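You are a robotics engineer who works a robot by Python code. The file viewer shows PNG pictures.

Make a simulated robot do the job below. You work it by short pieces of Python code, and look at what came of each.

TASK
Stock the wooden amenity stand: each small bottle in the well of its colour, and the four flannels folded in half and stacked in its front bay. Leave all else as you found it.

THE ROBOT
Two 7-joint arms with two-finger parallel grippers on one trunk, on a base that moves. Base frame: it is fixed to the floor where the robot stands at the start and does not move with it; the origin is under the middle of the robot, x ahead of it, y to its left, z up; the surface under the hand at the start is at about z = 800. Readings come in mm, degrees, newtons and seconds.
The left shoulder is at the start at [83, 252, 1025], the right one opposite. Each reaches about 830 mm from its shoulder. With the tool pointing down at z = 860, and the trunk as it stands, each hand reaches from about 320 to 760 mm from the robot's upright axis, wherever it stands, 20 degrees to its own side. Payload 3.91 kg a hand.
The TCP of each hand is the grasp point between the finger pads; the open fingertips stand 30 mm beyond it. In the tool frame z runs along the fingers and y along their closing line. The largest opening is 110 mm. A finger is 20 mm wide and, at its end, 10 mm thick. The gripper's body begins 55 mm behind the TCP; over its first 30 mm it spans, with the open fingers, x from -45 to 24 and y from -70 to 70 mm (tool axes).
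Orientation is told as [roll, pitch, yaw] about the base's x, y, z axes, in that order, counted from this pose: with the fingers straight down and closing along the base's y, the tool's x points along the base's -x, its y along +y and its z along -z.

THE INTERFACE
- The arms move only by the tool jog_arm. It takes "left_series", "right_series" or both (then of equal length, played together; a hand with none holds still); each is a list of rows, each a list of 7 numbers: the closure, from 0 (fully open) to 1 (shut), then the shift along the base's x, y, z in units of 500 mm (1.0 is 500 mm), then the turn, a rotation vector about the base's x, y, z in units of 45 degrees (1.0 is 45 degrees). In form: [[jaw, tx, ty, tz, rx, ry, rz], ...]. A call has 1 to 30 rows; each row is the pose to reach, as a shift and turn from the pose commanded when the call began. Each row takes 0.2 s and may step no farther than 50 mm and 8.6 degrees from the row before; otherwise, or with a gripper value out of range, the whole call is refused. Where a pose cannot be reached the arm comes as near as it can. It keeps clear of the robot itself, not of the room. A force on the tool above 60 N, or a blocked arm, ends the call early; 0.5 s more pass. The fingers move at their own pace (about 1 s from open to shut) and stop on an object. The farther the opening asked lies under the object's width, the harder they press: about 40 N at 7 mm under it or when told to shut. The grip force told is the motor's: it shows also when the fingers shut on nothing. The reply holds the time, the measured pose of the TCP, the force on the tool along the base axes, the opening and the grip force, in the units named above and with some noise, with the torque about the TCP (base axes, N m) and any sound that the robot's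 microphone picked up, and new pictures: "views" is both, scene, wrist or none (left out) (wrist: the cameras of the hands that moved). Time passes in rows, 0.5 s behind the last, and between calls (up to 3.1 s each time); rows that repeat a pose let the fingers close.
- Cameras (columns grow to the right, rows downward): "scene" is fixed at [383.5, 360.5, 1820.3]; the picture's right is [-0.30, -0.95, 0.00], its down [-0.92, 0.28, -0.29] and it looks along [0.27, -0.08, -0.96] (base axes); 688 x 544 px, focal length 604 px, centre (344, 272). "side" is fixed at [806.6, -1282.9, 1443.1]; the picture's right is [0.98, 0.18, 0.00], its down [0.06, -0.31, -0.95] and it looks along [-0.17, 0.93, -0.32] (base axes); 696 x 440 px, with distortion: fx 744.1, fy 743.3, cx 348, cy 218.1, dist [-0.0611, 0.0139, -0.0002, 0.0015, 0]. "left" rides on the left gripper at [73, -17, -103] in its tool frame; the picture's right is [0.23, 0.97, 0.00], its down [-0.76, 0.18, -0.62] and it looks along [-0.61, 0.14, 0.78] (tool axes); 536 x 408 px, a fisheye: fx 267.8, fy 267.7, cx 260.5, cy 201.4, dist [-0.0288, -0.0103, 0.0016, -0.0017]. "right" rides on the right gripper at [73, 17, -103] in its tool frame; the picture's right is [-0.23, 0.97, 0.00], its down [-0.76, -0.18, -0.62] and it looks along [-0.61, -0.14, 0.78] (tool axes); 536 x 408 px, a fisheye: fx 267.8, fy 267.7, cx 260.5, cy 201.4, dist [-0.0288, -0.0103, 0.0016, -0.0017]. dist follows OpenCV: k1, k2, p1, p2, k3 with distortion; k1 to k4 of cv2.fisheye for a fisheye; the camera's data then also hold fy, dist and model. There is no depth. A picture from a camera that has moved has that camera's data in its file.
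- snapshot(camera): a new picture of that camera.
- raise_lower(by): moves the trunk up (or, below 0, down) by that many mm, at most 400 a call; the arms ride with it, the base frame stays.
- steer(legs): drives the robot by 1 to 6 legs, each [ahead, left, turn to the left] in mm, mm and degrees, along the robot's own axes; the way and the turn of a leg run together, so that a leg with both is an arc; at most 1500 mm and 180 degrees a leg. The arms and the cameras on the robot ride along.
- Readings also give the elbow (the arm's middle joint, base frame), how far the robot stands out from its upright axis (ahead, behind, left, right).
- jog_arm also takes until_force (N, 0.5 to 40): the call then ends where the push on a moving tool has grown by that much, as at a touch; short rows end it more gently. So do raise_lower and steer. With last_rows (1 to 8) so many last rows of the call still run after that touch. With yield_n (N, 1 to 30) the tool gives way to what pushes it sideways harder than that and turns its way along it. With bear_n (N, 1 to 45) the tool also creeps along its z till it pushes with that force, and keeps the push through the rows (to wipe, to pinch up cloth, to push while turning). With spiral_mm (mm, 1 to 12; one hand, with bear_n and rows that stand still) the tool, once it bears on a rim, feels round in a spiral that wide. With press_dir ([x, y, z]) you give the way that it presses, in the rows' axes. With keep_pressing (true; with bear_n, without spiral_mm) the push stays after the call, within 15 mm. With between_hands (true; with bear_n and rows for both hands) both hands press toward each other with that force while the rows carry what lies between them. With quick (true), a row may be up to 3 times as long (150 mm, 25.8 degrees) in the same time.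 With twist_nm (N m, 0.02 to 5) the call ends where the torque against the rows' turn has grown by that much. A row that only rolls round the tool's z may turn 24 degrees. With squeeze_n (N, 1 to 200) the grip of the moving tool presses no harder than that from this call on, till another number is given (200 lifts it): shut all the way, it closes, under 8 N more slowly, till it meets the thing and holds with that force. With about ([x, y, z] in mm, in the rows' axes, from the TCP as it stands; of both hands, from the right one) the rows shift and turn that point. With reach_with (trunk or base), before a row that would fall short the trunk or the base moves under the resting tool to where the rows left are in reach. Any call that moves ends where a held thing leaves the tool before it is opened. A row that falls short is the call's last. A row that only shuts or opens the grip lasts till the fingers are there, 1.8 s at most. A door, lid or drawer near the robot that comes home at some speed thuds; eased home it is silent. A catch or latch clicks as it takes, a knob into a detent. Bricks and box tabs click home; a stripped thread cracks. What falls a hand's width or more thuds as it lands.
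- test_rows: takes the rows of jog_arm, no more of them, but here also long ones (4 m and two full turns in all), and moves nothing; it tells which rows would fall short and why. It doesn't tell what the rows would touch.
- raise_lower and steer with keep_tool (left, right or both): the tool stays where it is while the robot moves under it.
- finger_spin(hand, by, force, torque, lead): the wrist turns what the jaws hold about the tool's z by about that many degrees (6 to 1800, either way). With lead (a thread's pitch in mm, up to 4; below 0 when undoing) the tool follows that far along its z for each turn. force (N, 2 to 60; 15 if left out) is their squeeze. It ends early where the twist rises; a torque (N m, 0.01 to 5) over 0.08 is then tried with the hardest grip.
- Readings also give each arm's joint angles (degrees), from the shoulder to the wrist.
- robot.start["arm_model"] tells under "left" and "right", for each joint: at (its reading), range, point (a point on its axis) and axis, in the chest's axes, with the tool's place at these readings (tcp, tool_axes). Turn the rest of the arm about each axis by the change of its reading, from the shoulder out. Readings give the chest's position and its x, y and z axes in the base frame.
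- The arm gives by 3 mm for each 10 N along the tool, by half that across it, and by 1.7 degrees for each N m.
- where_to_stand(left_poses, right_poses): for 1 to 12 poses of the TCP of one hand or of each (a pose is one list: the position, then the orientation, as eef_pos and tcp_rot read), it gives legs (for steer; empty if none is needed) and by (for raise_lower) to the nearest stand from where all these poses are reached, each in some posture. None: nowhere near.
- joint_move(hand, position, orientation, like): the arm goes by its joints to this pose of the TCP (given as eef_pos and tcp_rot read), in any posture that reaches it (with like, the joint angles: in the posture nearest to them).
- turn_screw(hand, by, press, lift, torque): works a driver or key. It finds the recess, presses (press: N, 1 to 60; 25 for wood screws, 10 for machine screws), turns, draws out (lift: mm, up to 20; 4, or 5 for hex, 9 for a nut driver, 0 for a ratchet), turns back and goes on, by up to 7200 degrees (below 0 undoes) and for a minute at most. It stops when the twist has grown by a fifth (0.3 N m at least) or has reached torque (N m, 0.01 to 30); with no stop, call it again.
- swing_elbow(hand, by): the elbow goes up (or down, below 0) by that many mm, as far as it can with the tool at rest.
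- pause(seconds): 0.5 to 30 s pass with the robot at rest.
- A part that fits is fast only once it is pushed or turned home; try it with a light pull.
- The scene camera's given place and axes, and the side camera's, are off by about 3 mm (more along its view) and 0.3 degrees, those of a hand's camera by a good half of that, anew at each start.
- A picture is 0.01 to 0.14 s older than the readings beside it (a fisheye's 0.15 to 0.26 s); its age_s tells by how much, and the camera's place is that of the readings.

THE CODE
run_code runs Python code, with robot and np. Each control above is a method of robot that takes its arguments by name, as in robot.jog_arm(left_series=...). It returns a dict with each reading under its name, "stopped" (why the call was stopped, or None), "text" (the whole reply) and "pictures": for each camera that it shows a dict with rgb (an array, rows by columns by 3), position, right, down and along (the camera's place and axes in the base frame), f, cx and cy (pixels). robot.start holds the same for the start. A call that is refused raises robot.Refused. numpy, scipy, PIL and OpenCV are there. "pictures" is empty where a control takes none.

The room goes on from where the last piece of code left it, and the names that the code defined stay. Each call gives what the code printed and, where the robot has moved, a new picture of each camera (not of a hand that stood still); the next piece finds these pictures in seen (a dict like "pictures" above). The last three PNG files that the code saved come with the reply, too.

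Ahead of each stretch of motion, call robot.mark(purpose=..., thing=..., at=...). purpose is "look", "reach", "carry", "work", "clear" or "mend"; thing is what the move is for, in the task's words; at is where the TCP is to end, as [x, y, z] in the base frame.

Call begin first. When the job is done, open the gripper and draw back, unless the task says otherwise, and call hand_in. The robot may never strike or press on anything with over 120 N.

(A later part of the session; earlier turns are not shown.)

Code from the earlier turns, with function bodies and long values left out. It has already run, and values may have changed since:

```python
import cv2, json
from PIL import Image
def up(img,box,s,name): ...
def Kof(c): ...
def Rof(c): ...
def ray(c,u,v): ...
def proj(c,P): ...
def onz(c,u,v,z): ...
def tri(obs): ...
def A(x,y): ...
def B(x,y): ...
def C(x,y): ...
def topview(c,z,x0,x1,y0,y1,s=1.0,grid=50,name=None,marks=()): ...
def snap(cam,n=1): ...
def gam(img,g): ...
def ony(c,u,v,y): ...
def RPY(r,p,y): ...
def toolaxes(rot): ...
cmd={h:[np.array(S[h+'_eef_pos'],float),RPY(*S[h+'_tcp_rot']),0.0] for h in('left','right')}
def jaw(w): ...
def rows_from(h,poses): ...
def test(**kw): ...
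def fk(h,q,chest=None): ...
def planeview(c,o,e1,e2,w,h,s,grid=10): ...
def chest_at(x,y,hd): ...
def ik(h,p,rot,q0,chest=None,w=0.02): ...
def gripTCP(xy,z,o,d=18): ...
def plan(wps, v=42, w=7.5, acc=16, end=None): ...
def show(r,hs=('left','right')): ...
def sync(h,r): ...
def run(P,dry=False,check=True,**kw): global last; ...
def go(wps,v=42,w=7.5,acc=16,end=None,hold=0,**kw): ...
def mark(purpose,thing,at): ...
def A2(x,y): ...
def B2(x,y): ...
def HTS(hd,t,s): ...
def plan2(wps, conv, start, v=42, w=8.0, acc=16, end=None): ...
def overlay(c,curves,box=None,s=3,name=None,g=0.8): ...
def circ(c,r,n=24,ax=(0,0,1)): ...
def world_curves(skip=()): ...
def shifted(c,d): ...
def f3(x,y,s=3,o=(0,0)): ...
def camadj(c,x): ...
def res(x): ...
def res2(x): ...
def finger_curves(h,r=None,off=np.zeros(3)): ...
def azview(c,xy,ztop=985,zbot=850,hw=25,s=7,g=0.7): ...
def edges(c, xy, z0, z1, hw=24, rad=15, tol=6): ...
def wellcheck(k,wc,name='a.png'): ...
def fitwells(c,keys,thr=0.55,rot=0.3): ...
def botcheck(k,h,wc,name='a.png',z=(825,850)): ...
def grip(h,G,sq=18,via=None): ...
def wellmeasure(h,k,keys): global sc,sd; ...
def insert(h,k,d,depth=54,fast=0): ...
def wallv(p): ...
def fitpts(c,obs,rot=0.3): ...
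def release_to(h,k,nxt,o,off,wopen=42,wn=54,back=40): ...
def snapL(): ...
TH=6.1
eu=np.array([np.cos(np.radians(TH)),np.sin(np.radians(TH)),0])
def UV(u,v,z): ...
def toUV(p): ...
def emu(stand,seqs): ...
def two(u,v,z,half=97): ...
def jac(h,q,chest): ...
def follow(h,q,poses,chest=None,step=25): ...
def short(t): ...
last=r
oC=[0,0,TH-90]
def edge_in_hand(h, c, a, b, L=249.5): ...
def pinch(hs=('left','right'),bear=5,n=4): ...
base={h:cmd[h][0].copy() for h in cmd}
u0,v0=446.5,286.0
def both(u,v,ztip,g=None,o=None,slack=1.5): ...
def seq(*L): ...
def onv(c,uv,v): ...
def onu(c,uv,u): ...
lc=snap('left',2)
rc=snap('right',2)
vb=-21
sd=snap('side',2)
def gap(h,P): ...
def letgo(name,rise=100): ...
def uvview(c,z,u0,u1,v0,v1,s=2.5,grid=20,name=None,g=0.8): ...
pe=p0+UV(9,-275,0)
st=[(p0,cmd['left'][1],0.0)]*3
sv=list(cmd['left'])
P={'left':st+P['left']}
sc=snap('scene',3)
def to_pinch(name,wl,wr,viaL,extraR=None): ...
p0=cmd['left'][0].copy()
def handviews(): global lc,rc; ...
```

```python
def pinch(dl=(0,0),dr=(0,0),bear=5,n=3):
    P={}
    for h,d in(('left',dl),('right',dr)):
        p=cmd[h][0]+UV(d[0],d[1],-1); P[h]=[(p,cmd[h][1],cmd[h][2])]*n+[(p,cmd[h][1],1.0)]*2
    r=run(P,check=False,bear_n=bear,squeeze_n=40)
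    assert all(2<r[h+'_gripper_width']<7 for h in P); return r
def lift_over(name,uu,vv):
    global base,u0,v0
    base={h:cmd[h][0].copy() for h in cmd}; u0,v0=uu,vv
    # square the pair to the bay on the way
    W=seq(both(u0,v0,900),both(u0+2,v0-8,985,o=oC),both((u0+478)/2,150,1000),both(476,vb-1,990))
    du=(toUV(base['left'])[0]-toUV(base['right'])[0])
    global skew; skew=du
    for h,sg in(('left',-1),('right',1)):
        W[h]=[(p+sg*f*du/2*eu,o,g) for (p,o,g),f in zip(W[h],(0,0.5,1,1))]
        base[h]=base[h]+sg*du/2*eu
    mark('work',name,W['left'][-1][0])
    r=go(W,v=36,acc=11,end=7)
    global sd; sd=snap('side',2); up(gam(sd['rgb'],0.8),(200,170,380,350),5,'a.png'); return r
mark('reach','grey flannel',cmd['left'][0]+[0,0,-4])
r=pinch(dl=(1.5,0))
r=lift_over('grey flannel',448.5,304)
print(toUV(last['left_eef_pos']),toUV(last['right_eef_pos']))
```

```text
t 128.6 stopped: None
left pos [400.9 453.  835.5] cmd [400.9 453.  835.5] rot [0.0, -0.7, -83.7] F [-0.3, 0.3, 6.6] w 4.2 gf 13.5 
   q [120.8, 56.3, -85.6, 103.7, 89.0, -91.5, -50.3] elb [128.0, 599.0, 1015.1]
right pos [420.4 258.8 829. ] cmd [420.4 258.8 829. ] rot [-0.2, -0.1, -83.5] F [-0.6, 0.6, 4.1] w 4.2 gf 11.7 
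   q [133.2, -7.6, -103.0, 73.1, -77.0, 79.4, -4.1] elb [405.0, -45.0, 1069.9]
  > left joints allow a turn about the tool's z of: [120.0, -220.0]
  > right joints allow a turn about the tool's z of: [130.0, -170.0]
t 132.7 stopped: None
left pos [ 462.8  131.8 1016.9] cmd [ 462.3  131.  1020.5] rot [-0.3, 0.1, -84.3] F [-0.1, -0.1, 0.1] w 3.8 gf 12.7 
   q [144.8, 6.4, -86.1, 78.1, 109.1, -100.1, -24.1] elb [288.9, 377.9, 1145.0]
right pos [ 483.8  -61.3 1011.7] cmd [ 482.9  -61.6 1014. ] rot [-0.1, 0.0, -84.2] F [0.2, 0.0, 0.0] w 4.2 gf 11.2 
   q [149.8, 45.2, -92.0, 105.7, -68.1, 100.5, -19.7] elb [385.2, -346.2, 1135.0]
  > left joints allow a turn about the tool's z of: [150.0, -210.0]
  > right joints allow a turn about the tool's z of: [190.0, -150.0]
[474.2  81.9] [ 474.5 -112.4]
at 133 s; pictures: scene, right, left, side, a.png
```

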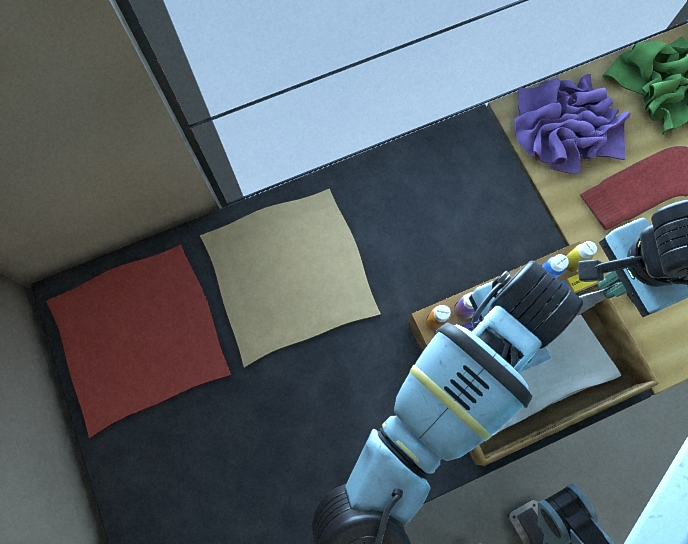

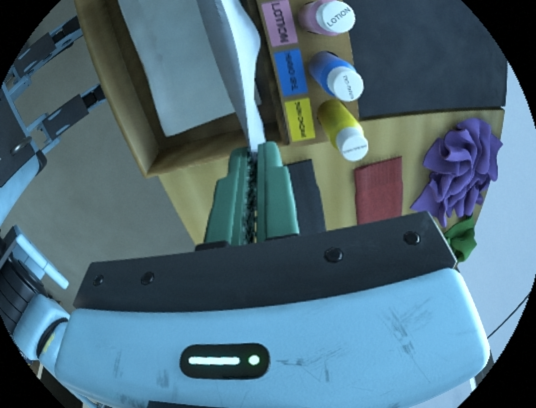

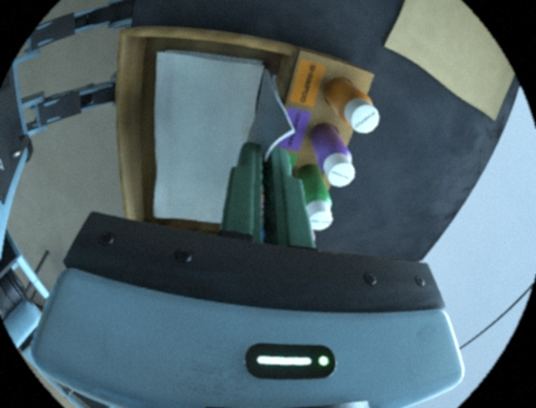

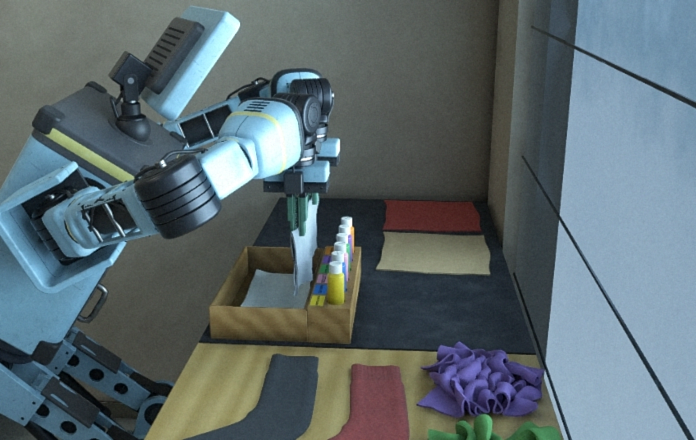

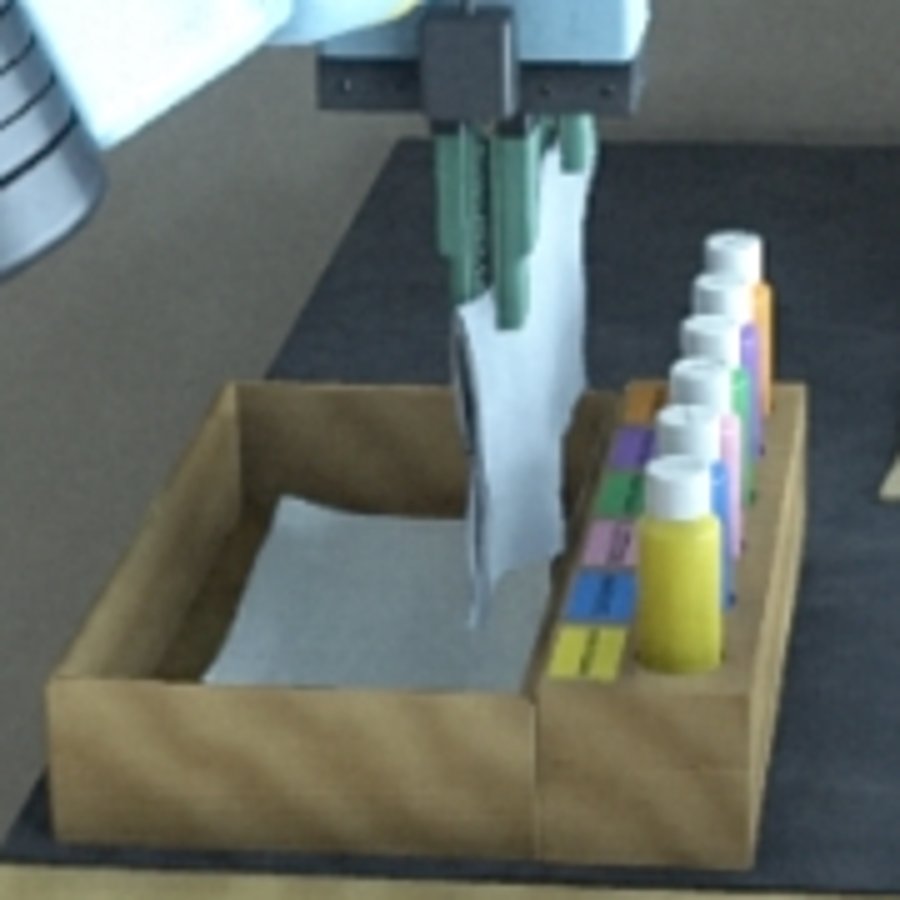

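```python
def lay(name,dz,zend,vb_,uend=363):
    W=seq(both(475,vb_,948+dz),both(467,vb_,922+dz),both(453,vb_,905+dz),both(421,vb_,876+dz),both(387,vb_,843+dz+1),both(uend,vb_,zend))
    mark('carry',name,W['left'][-1][0])
    r=go(W,v=22,acc=8,end=6)
    global sd; sd=snap('side',2); up(gam(sd['rgb'],0.8),(190,190,370,350),5,'a.png'); return r
r=lay('grey flannel',4,827,-24)
```

```text
t 135.9 stopped: None
left pos [350.5 117.1 854.9] cmd [350.2 117.  857.5] rot [-0.2, 0.1, -84.2] F [0.9, -0.8, 1.3] w 4.2 gf 13.4 
   q [133.7, 12.8, -95.6, 112.5, 97.4, -83.5, 0.7] elb [294.0, 418.0, 1076.9]
right pos [371.3 -75.6 849.2] cmd [370.8 -75.6 851. ] rot [0.0, 0.0, -84.1] F [0.7, 0.8, 1.7] w 4.2 gf 11.3 
   q [137.1, 53.4, -101.0, 137.7, -85.4, 83.9, 1.3] elb [380.0, -383.0, 1069.0]
  > left joints allow a turn about the tool's z of: [170.0, -190.0]
  > right joints allow a turn about the tool's z of: [170.0, -170.0]
at 136 s; pictures: scene, right, left, side, a.png
```

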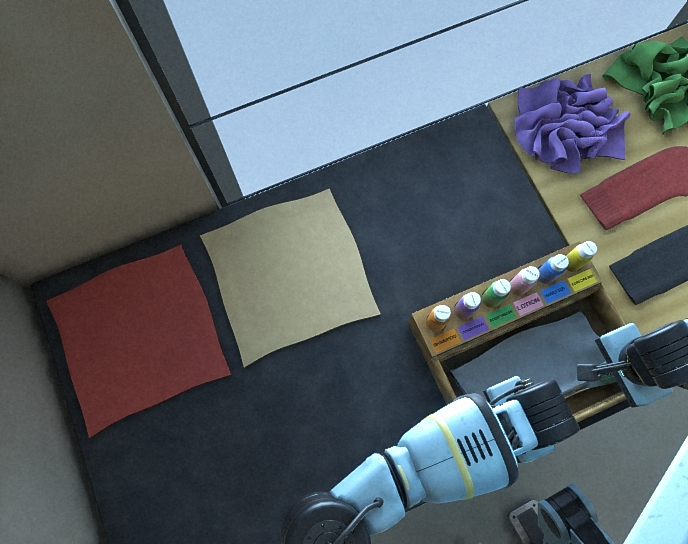

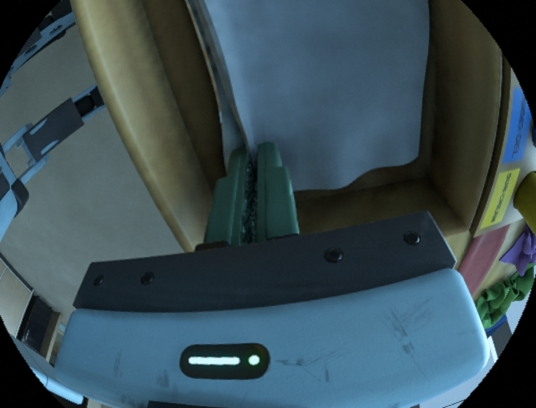

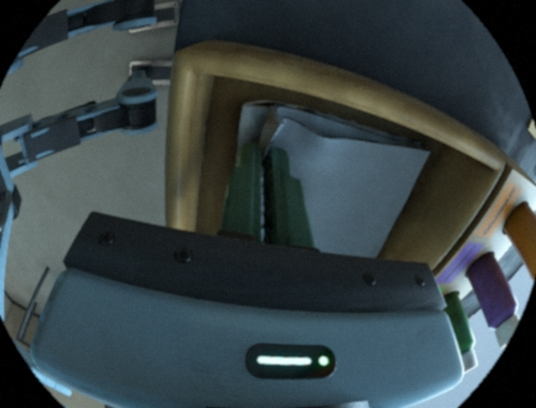

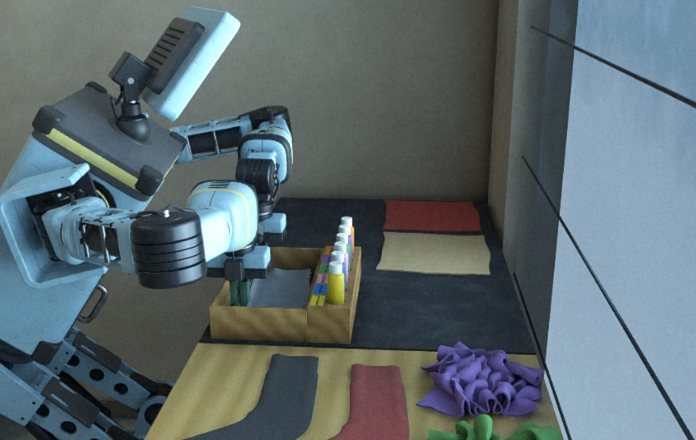

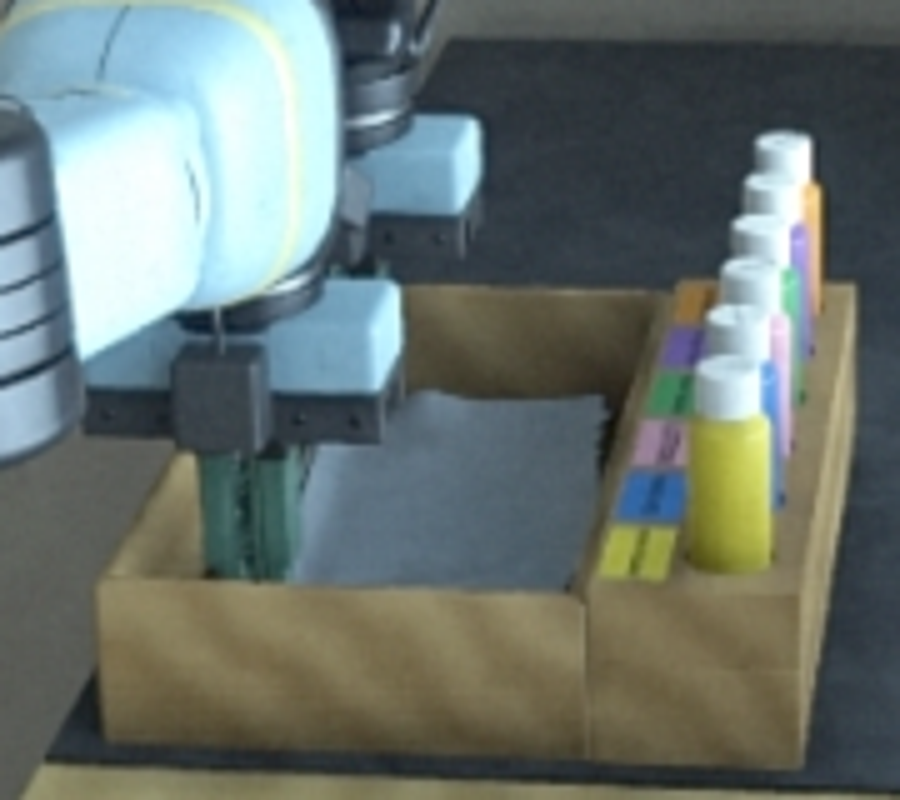

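```python
r=letgo('grey flannel',82)
for h in cmd: sync(h,r)
tpt=UV(637.5,301,835); oT=[0,0,3.9]
P=plan({'left':[(UV(400,200,950),[0,0,-62],jaw(45)),(UV(540,285,925),[0,0,-20],jaw(95)),(tpt+UV(-8,0,28),oT,0.0),(tpt+[0,0,4],oT,0.0)]},end=7)
print('wall gap',gap('left',P))
pe=tpt+UV(-280,14,0)
print(robot.test_rows(left_series=rows_from('left',P['left']+[(pe,RPY(0,0,6.1),0.0)]))['text'], gap('left',{'left':P['left']+[(pe,RPY(0,0,6.1),0.0)]}))
mark('reach','tan flannel',tpt)
r=run(P)
sc=snap('scene',2); uvview(sc,818,300,580,-200,160,3,name='a.png')
```

```text
t 138.2 stopped: None
left pos [350.4 117.2 936.4] cmd [350.2 117.  939.5] rot [-0.2, 0.1, -84.2] F [0.1, -0.1, -0.2] w 24.6 gf 0.0 
   q [140.7, 13.2, -88.3, 109.8, 107.0, -89.8, -1.4] elb [284.1, 418.1, 1119.0]
right pos [371.7 -76.2 930.8] cmd [370.8 -75.6 933. ] rot [-0.1, 0.0, -84.1] F [0.4, 0.1, 0.0] w 25.0 gf 0.2 
   q [146.2, 53.3, -93.6, 134.6, -70.9, 90.8, -1.0] elb [370.0, -383.9, 1107.1]
  > left joints allow a turn about the tool's z of: [170.0, -190.0]
  > right joints allow a turn about the tool's z of: [180.0, -170.0]
wall gap 133
every row is in reach 55
t 141.9 stopped: None
left pos [601.4 367.  838.9] cmd [601.9 367.  839. ] rot [0.0, 0.1, 3.8] F [0.0, 0.0, 0.0] w 107.5 gf 0.1 
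   q [128.0, 12.9, -99.4, 42.8, 98.8, -86.8, 19.2] elb [297.9, 419.9, 1042.0]
  > left joints allow a turn about the tool's z of: [190.0, -150.0]
at 142 s; pictures: scene, right, left, side, a.png
```

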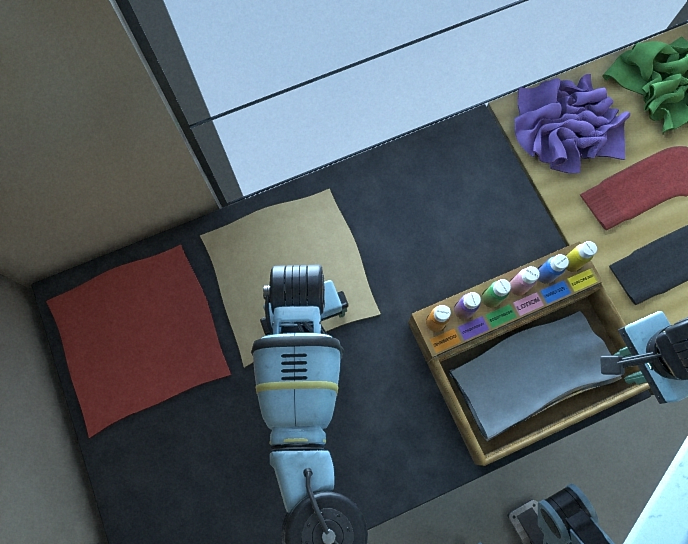

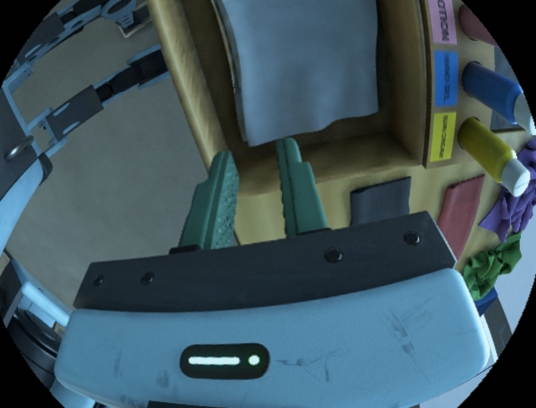

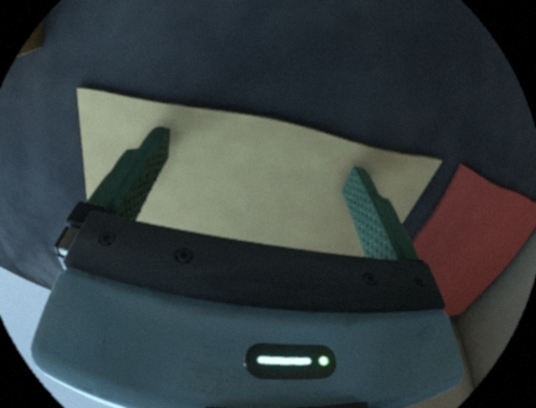

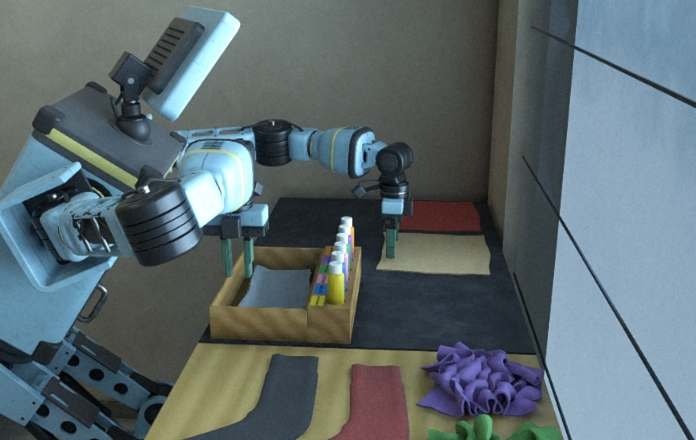

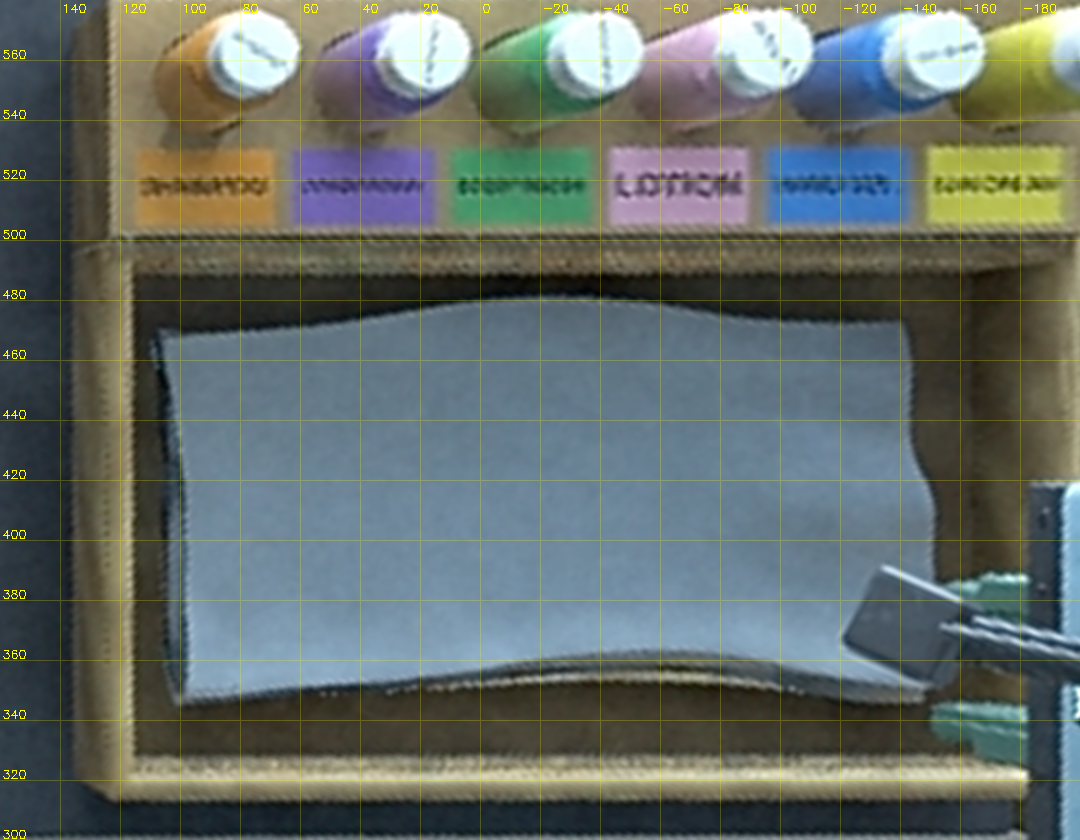

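```python
def slide(name,d,oend,z=836.5,bear=4):
    p0=cmd['left'][0].copy(); p0[2]=z; pe=p0+d
    st=[(p0,cmd['left'][1],0.0)]*4
    sv=list(cmd['left']); cmd['left'][0]=p0.copy()
    P=plan({'left':[(pe,oend,None)]},v=26,acc=8); cmd['left']=sv
    P={'left':st+P['left']}; print('gap',gap('left',P))
    mark('carry',name,pe)
    return run(P,bear_n=bear)
r=slide('tan flannel',UV(-289,10,0),[0,0,6.1])
sc=snap('scene',3); lc=snap('left',2)
a=uvview(sc,805,290,620,120,460,2); b=uvview(lc,806.5,290,620,120,460,2); Image.fromarray(np.hstack([a,b])).save('a.png')
```

```text
gap 54
t 146.1 stopped: None
left pos [314.6 346.4 831.7] cmd [314.6 346.4 831.7] rot [-0.2, -0.3, 6.3] F [3.5, 0.4, 4.3] w 107.5 gf 0.0 
   q [129.4, 55.3, -96.5, 129.2, 90.5, -86.0, 66.2] elb [133.1, 597.0, 1040.9]
  > left joints allow a turn about the tool's z of: [230.0, -100.0]
at 146 s; pictures: scene, left, side, a.png
```

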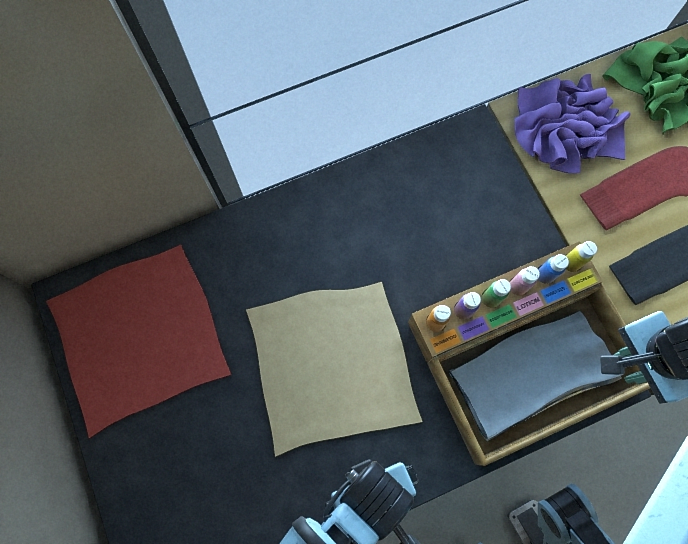

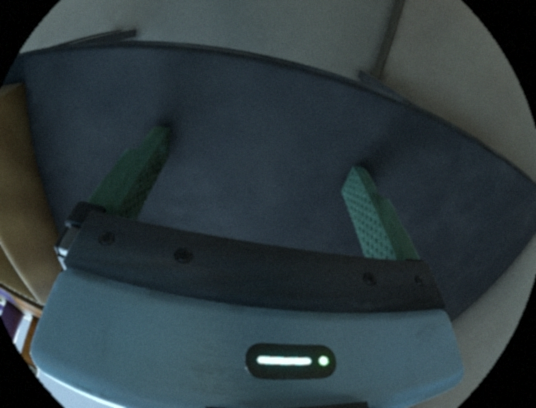

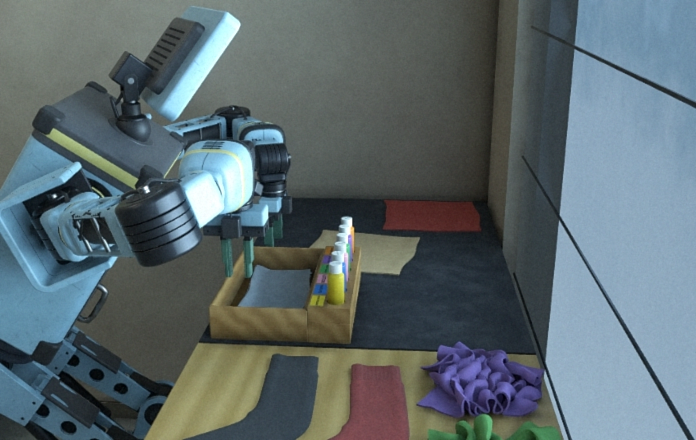

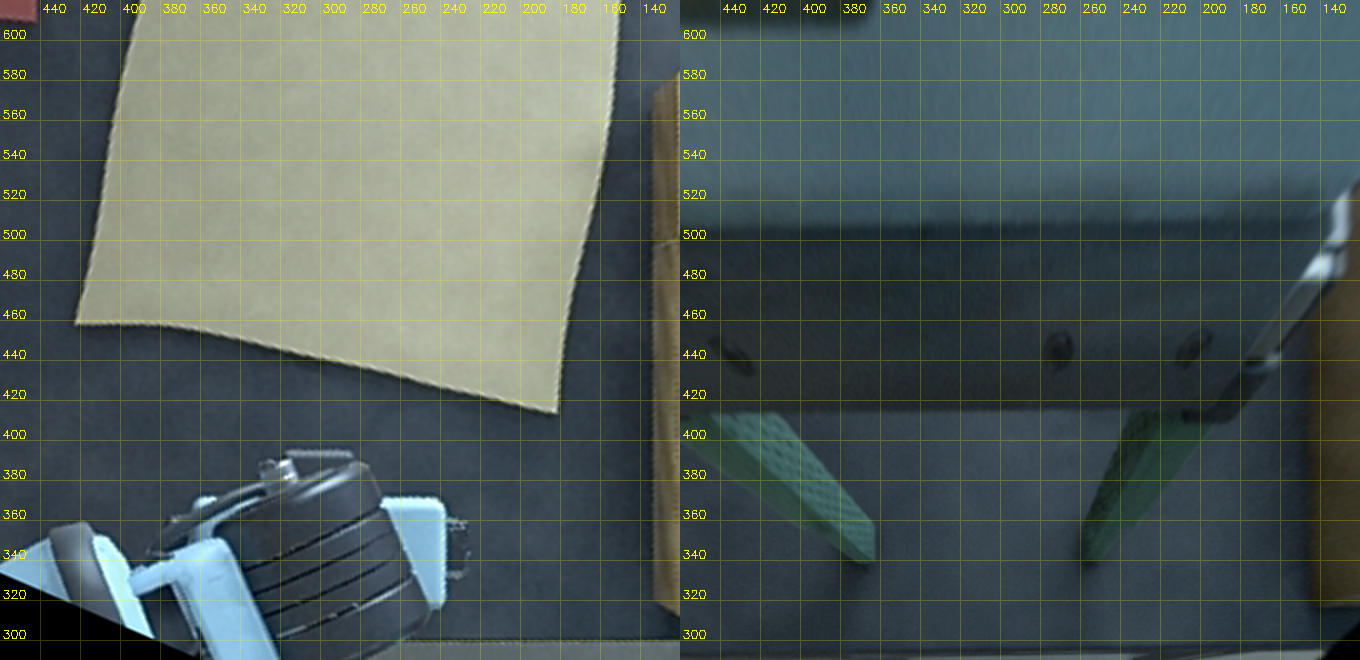

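```python
uvview(sc,805,390,730,100,450,3,name='a.png')
for wl,wr in [((575,372),(541,188))]:
    pL=UV(wl[0]-0.5,wl[1]+9,835); pR=UV(wr[0]-3.5,wr[1]+5.5,829); o=[0,0,TH-90-10.5]
    print(test(left=[(pL+[0,0,40],o),(pL,o),(pL+[0,0,100],o),(pL+UV(-70,0,190),o)],right=[(pR+UV(-90,0,110),o),(pR,o),(pR+[0,0,100],o),(pR+UV(-60,0,190),o)]))
    print(follow('right',last['right_joint angles'],[(pR+UV(-90,0,110),RPY(*o)),(pR,RPY(*o))])[-1])
```

```text
every row is in reach
(array([ 129.6,   -8.9, -101.8,   52.9,  -78.1,   83.2,  -11.2]), array([ 403.6,  -37.2, 1049.4]), np.float64(0.0035908245204607776))
at 146 s; pictures: scene, side, a.png
```

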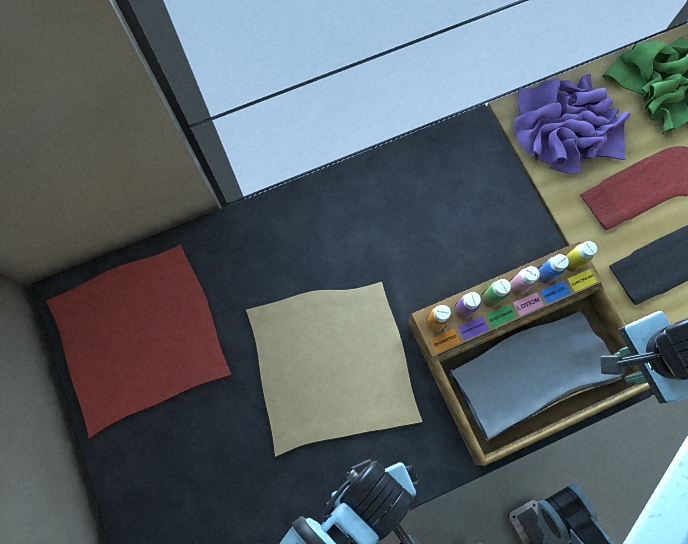

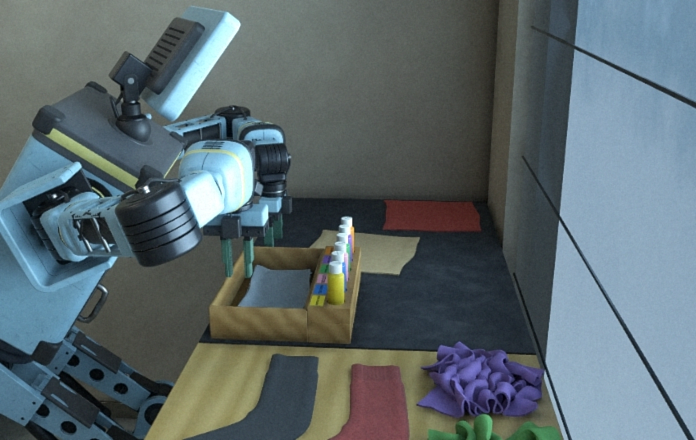

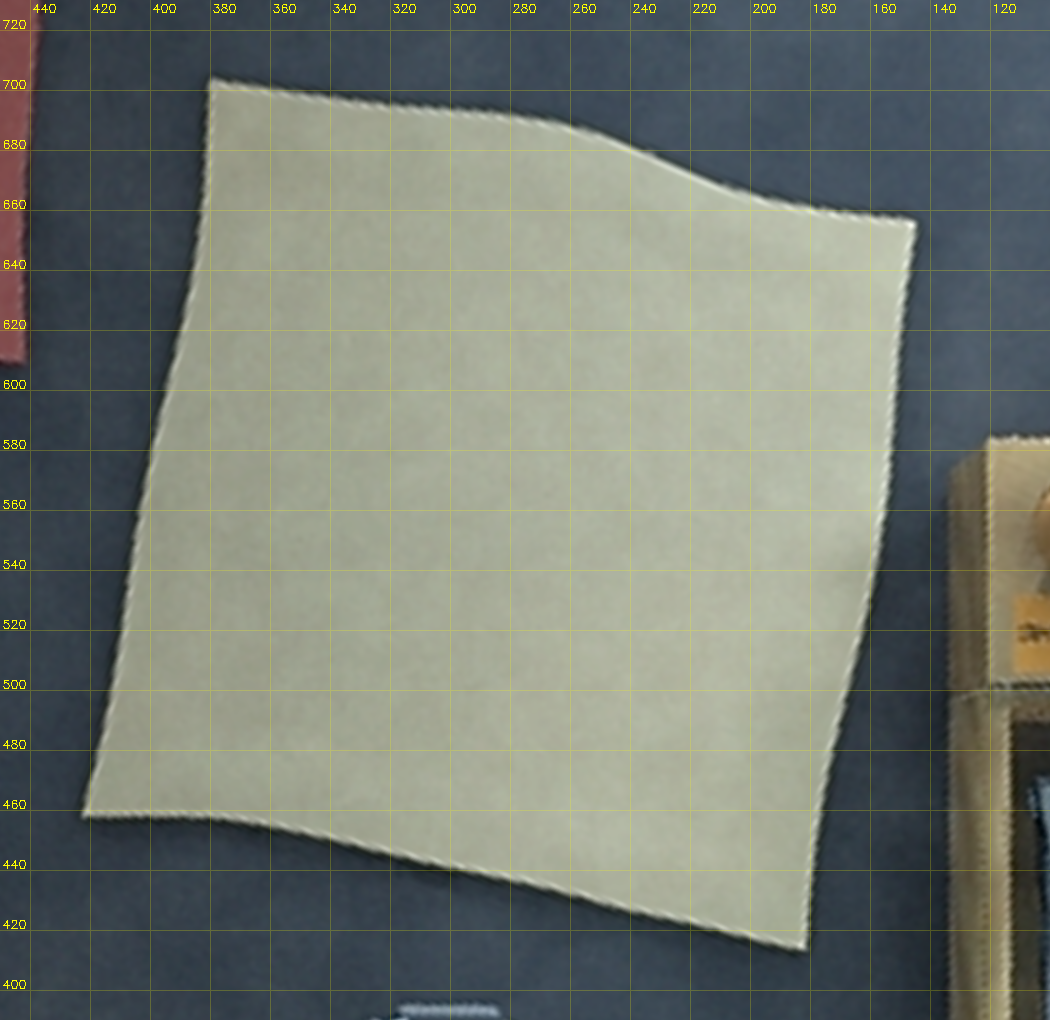

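```python
wl,wr=(577,372),(540.8,189.5)
pL=UV(wl[0]-0.5,wl[1]+9,840); pR=UV(wr[0]-3.5,wr[1]+5.5,832); o=[0,0,TH-90-11]
p0=cmd['left'][0].copy(); pr=cmd['right'][0].copy()
W={'left':[(p0+UV(4,2,20),[0,0,2],None),(UV(460,360,885),[0,0,-40],jaw(65)),(UV(545,381,880),[0,0,-80],jaw(40)),(pL+[0,0,16],o,None),(pL,o,None)],
   'right':[(pr+UV(2,8,2),None,jaw(30)),(UV(400,60,935),[0,0,-87],jaw(40)),(UV(455,192,915),[0,0,-92],None),(pR+UV(-12,2,25),o,None),(pR,o,None)]}
P=plan(W,end=6,v=38); print('wall gap',gap('left',P))
mark('reach','tan flannel',pL+[0,0,-4]); r=run(P)
def handviews():
    global lc,rc
    lc=snap('left',2); rc=snap('right',2); ims=[]
    for h,c in(('left',lc),('right',rc)):
        p=np.array(last[h+'_eef_pos']); p[2]=(806.5 if h=='left' else 799.7); T=toolaxes(RPY(*last[h+'_tcp_rot']))
        a=np.array([T[0,1],T[1,1],0]); a/=np.linalg.norm(a); b=np.array([-a[1],a[0],0])
        c=dict(c); c['rgb']=gam(c['rgb'],0.7)
        im=planeview(c,p+150*a+70*b,-b,-a,140,300,3.5,grid=10); cv2.drawMarker(im,(245,525),(255,0,0),cv2.MARKER_CROSS,30,1); ims.append(im)
    Image.fromarray(np.hstack(ims)).save('a.png')
handviews()
```

```text
wall gap 52
t 150.4 stopped: None
left pos [531.5 439.6 838.4] cmd [532.7 440.1 840. ] rot [0.1, 0.5, -95.0] F [0.1, -0.1, 0.0] w 40.6 gf 0.0 
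   q [126.4, 33.7, -93.1, 69.0, 91.8, -88.7, -73.6] elb [234.1, 522.0, 1034.0]
right pos [513.1 251.3 832.1] cmd [513.5 251.  832. ] rot [0.2, -0.1, -94.7] F [0.0, -0.1, 0.5] w 40.0 gf 0.0 
   q [129.4, -9.2, -100.7, 52.4, -79.2, 84.1, -10.8] elb [403.1, -35.0, 1048.1]
  > left joints allow a turn about the tool's z of: [90.0, -240.0]
  > right joints allow a turn about the tool's z of: [180.0, -160.0]
at 150 s; pictures: scene, right, left, side, a.png
```

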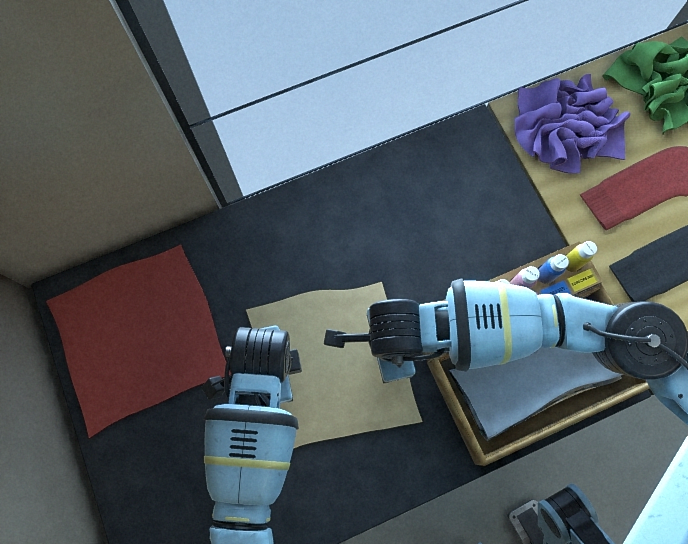

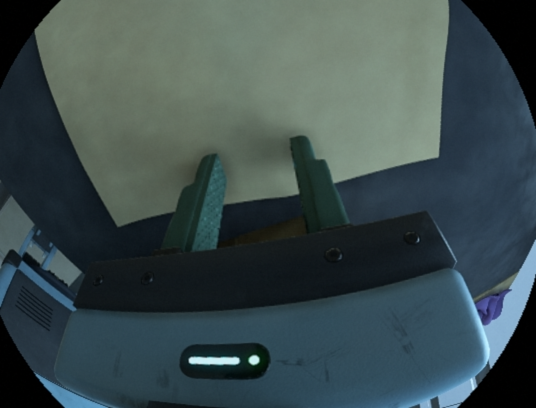

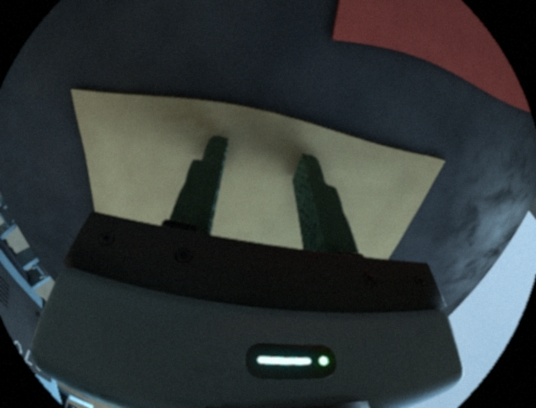

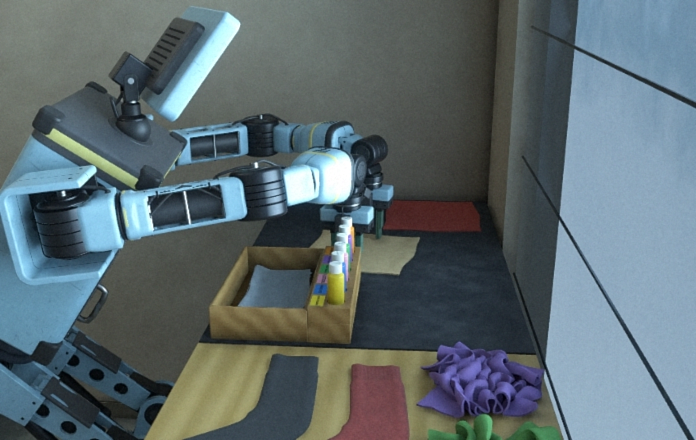

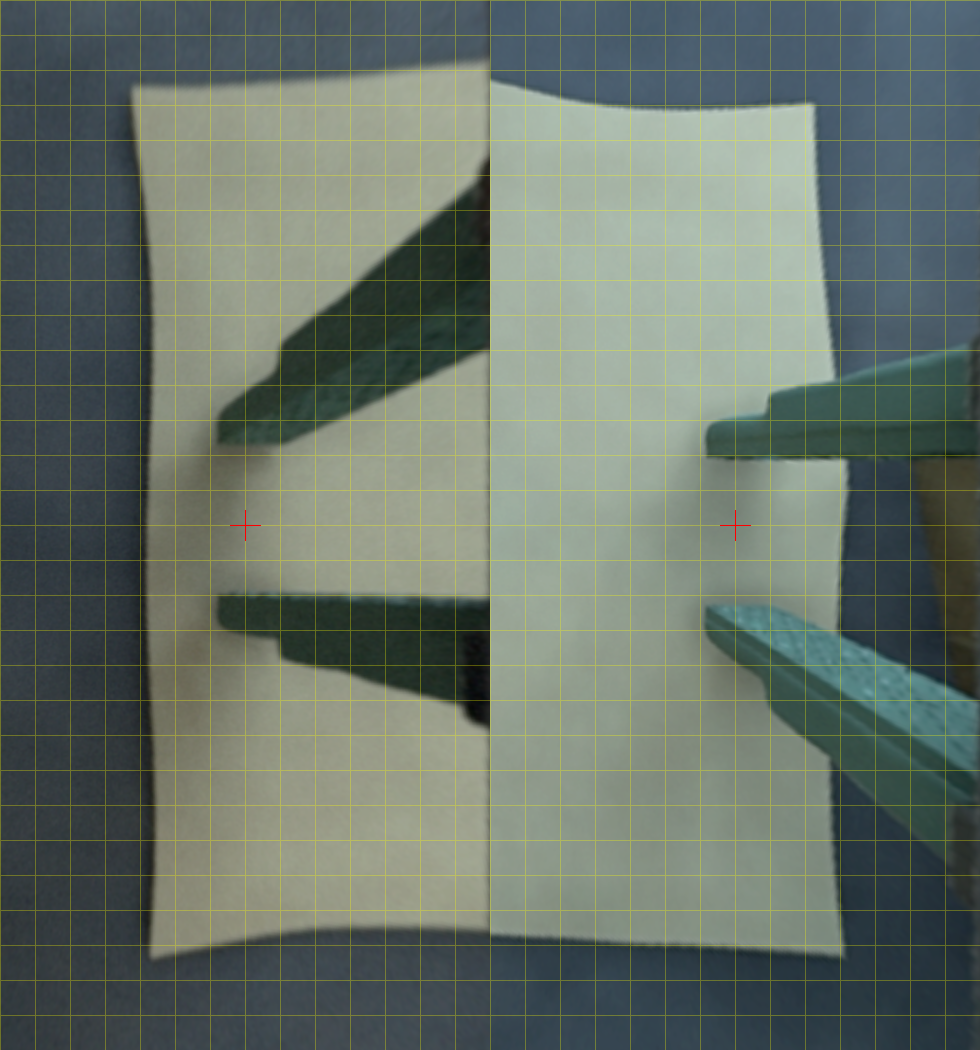

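```python
mark('reach','tan flannel',cmd['left'][0]+[0,0,-4])
r=pinch(dl=(0.7,0),dr=(0.7,0))
def setpair():
    global cen0,half0,ang0,zL,zR
    a,b=toUV(cmd['left'][0]),toUV(cmd['right'][0]); cen0=(a+b)/2; d=(a-b)/2; half0=np.linalg.norm(d); ang0=-np.degrees(np.arctan2(d[0],d[1]))
    print('centre',cen0,'half',half0,'angle',ang0)
def pair(u,v,ztip,ang=0.0,slack=1.5):
    hh=half0-slack/2; d=np.array([-np.sin(np.radians(ang)),np.cos(np.radians(ang))])*hh; o=[0,0,TH-90+ang]
    return {'left':(UV(u+d[0],v+d[1],ztip+30.3),o,None),'right':(UV(u-d[0],v-d[1],ztip+24),o,None)}
setpair()
vt=-16
W=seq(pair(cen0[0]-5,cen0[1]+2,885,ang0),pair(cen0[0]-45,cen0[1]-2,970,ang0/2),pair(478,215,998,0),pair(473,100,998),pair(474,vt,992))
mark('work','tan flannel',W['left'][-1][0])
r=go(W,v=36,acc=11,end=7)
sd=snap('side',2); up(gam(sd['rgb'],0.8),(200,170,380,350),5,'a.png')
print(toUV(last['left_eef_pos']),toUV(last['right_eef_pos']))
```

```text
t 156.4 stopped: None
left pos [531.7 439.9 835.6] cmd [531.7 439.9 835.6] rot [0.4, 0.6, -95.0] F [0.5, 0.8, 5.2] w 3.5 gf 40.3 
   q [125.9, 33.8, -92.8, 69.1, 91.2, -88.4, -73.6] elb [233.9, 521.7, 1031.9]
right pos [513.2 251.4 827.8] cmd [513.2 251.4 827.8] rot [0.2, 0.1, -95.1] F [0.3, -0.2, 6.5] w 3.8 gf 12.8 
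   q [128.9, -9.1, -100.8, 52.6, -79.5, 83.5, -10.4] elb [403.0, -36.0, 1046.1]
  > left joints allow a turn about the tool's z of: [90.0, -240.0]
  > right joints allow a turn about the tool's z of: [180.0, -160.0]
centre [556.2 288.2] half 94.70282466748284 angle -11.705242466472196
t 160.5 stopped: None
left pos [ 463.4  128.4 1020.2] cmd [ 463.   127.9 1022.3] rot [-0.2, -0.1, -83.9] F [0.1, 0.0, -0.1] w 3.5 gf 39.5 
   q [144.1, 5.8, -84.6, 77.4, 108.1, -101.1, -23.4] elb [291.2, 375.0, 1142.0]
right pos [ 484.   -58.6 1012.9] cmd [ 483.  -59. 1016.] rot [-0.1, -0.3, -84.0] F [0.3, 0.0, 0.1] w 3.8 gf 12.4 
   q [144.7, 44.5, -85.2, 105.2, -70.5, 104.5, -18.3] elb [394.0, -340.0, 1118.0]
  > left joints allow a turn about the tool's z of: [150.0, -210.0]
  > right joints allow a turn about the tool's z of: [200.0, -150.0]
[474.4  78.4] [ 475.  -109.7]
at 162 s; pictures: scene, right, left, side, a.png
```

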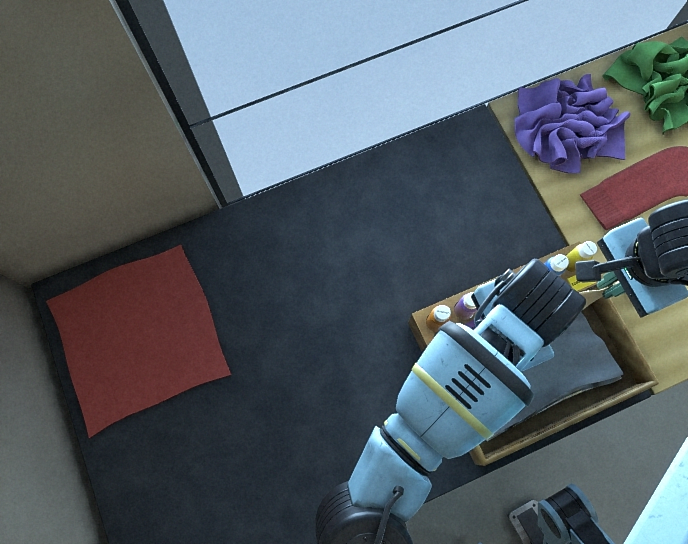

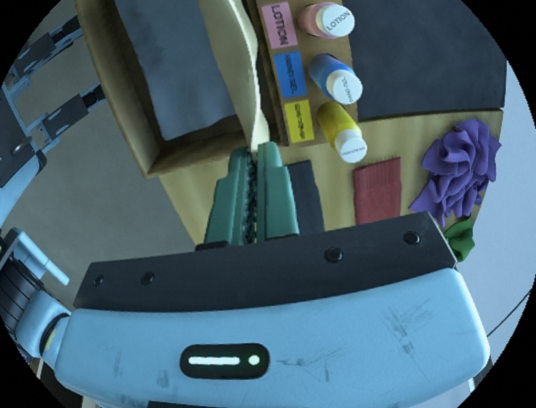

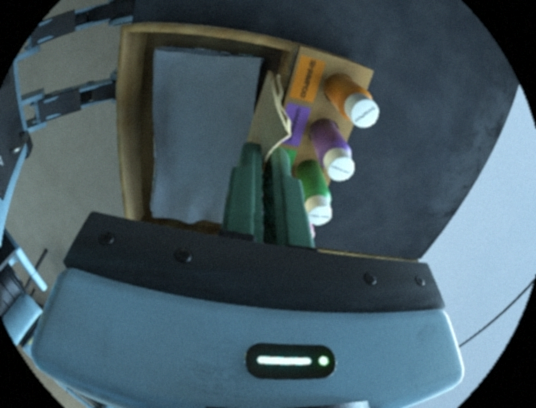

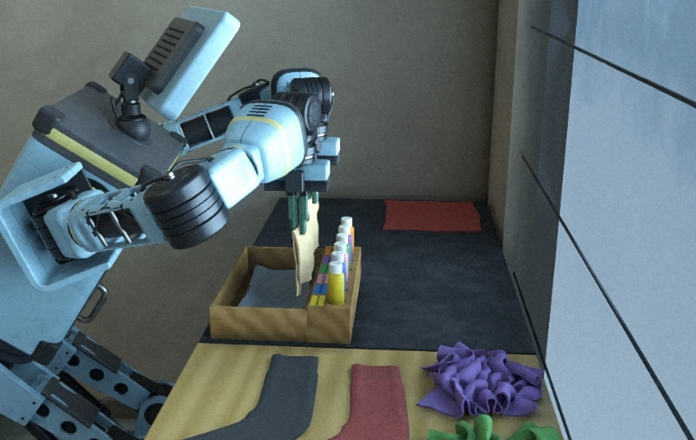

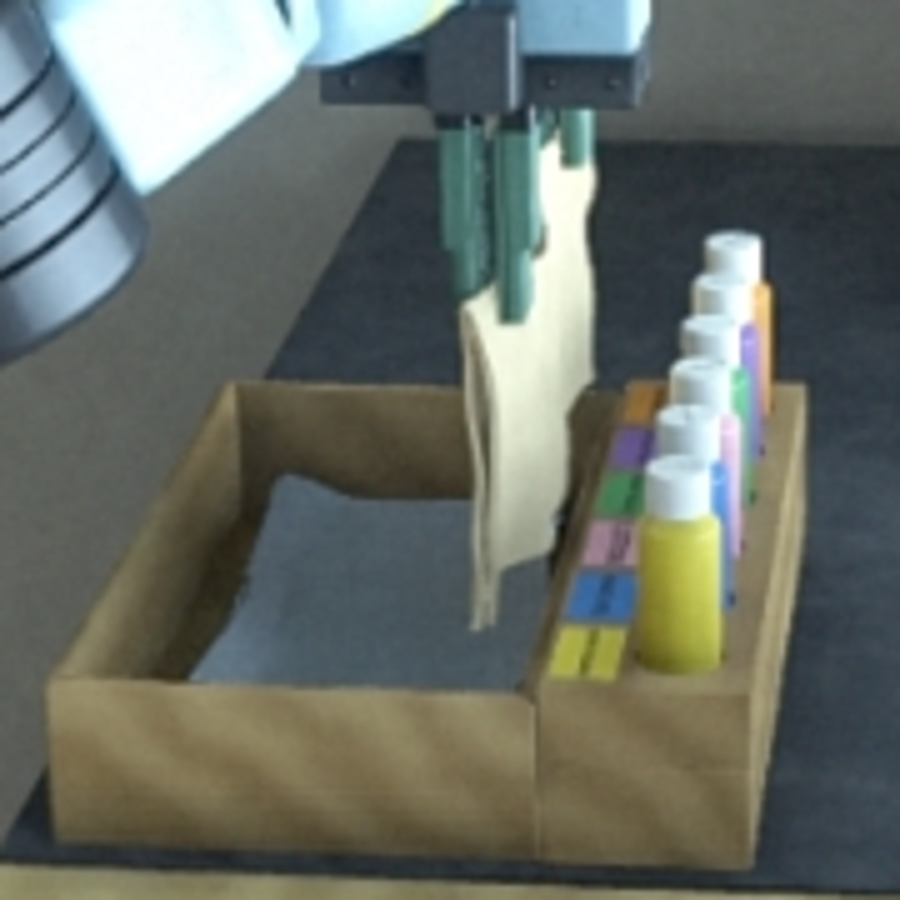

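```python
def lay2(name,dz,zend,v_):
    W=seq(pair(473,v_,948+dz),pair(465,v_,922+dz),pair(451,v_,905+dz),pair(418,v_,876+dz),pair(384,v_,843+dz+1),pair(361,v_,zend))
    mark('carry',name,W['left'][-1][0])
    r=go(W,v=22,acc=8,end=6)
    global sd; sd=snap('side',2); up(gam(sd['rgb'],0.8),(190,190,370,350),5,'a.png'); return r
r=lay2('tan flannel',15,836,vt)
```

```text
t 164.5 stopped: None
left pos [350.7 116.2 864. ] cmd [350.7 115.9 866.3] rot [-0.1, 0.0, -83.8] F [0.7, 0.0, 1.4] w 3.5 gf 40.1 
   q [133.3, 12.9, -93.9, 112.4, 97.6, -84.9, 1.1] elb [294.0, 419.0, 1076.8]
right pos [371.3 -70.8 857.7] cmd [370.6 -71.  860. ] rot [0.0, -0.3, -84.0] F [0.8, -0.1, 1.2] w 3.8 gf 12.2 
   q [131.3, 52.7, -93.2, 137.1, -85.3, 88.8, 2.1] elb [384.9, -377.8, 1053.1]
  > left joints allow a turn about the tool's z of: [170.0, -190.0]
  > right joints allow a turn about the tool's z of: [170.0, -170.0]
at 165 s; pictures: scene, right, left, side, a.png
```

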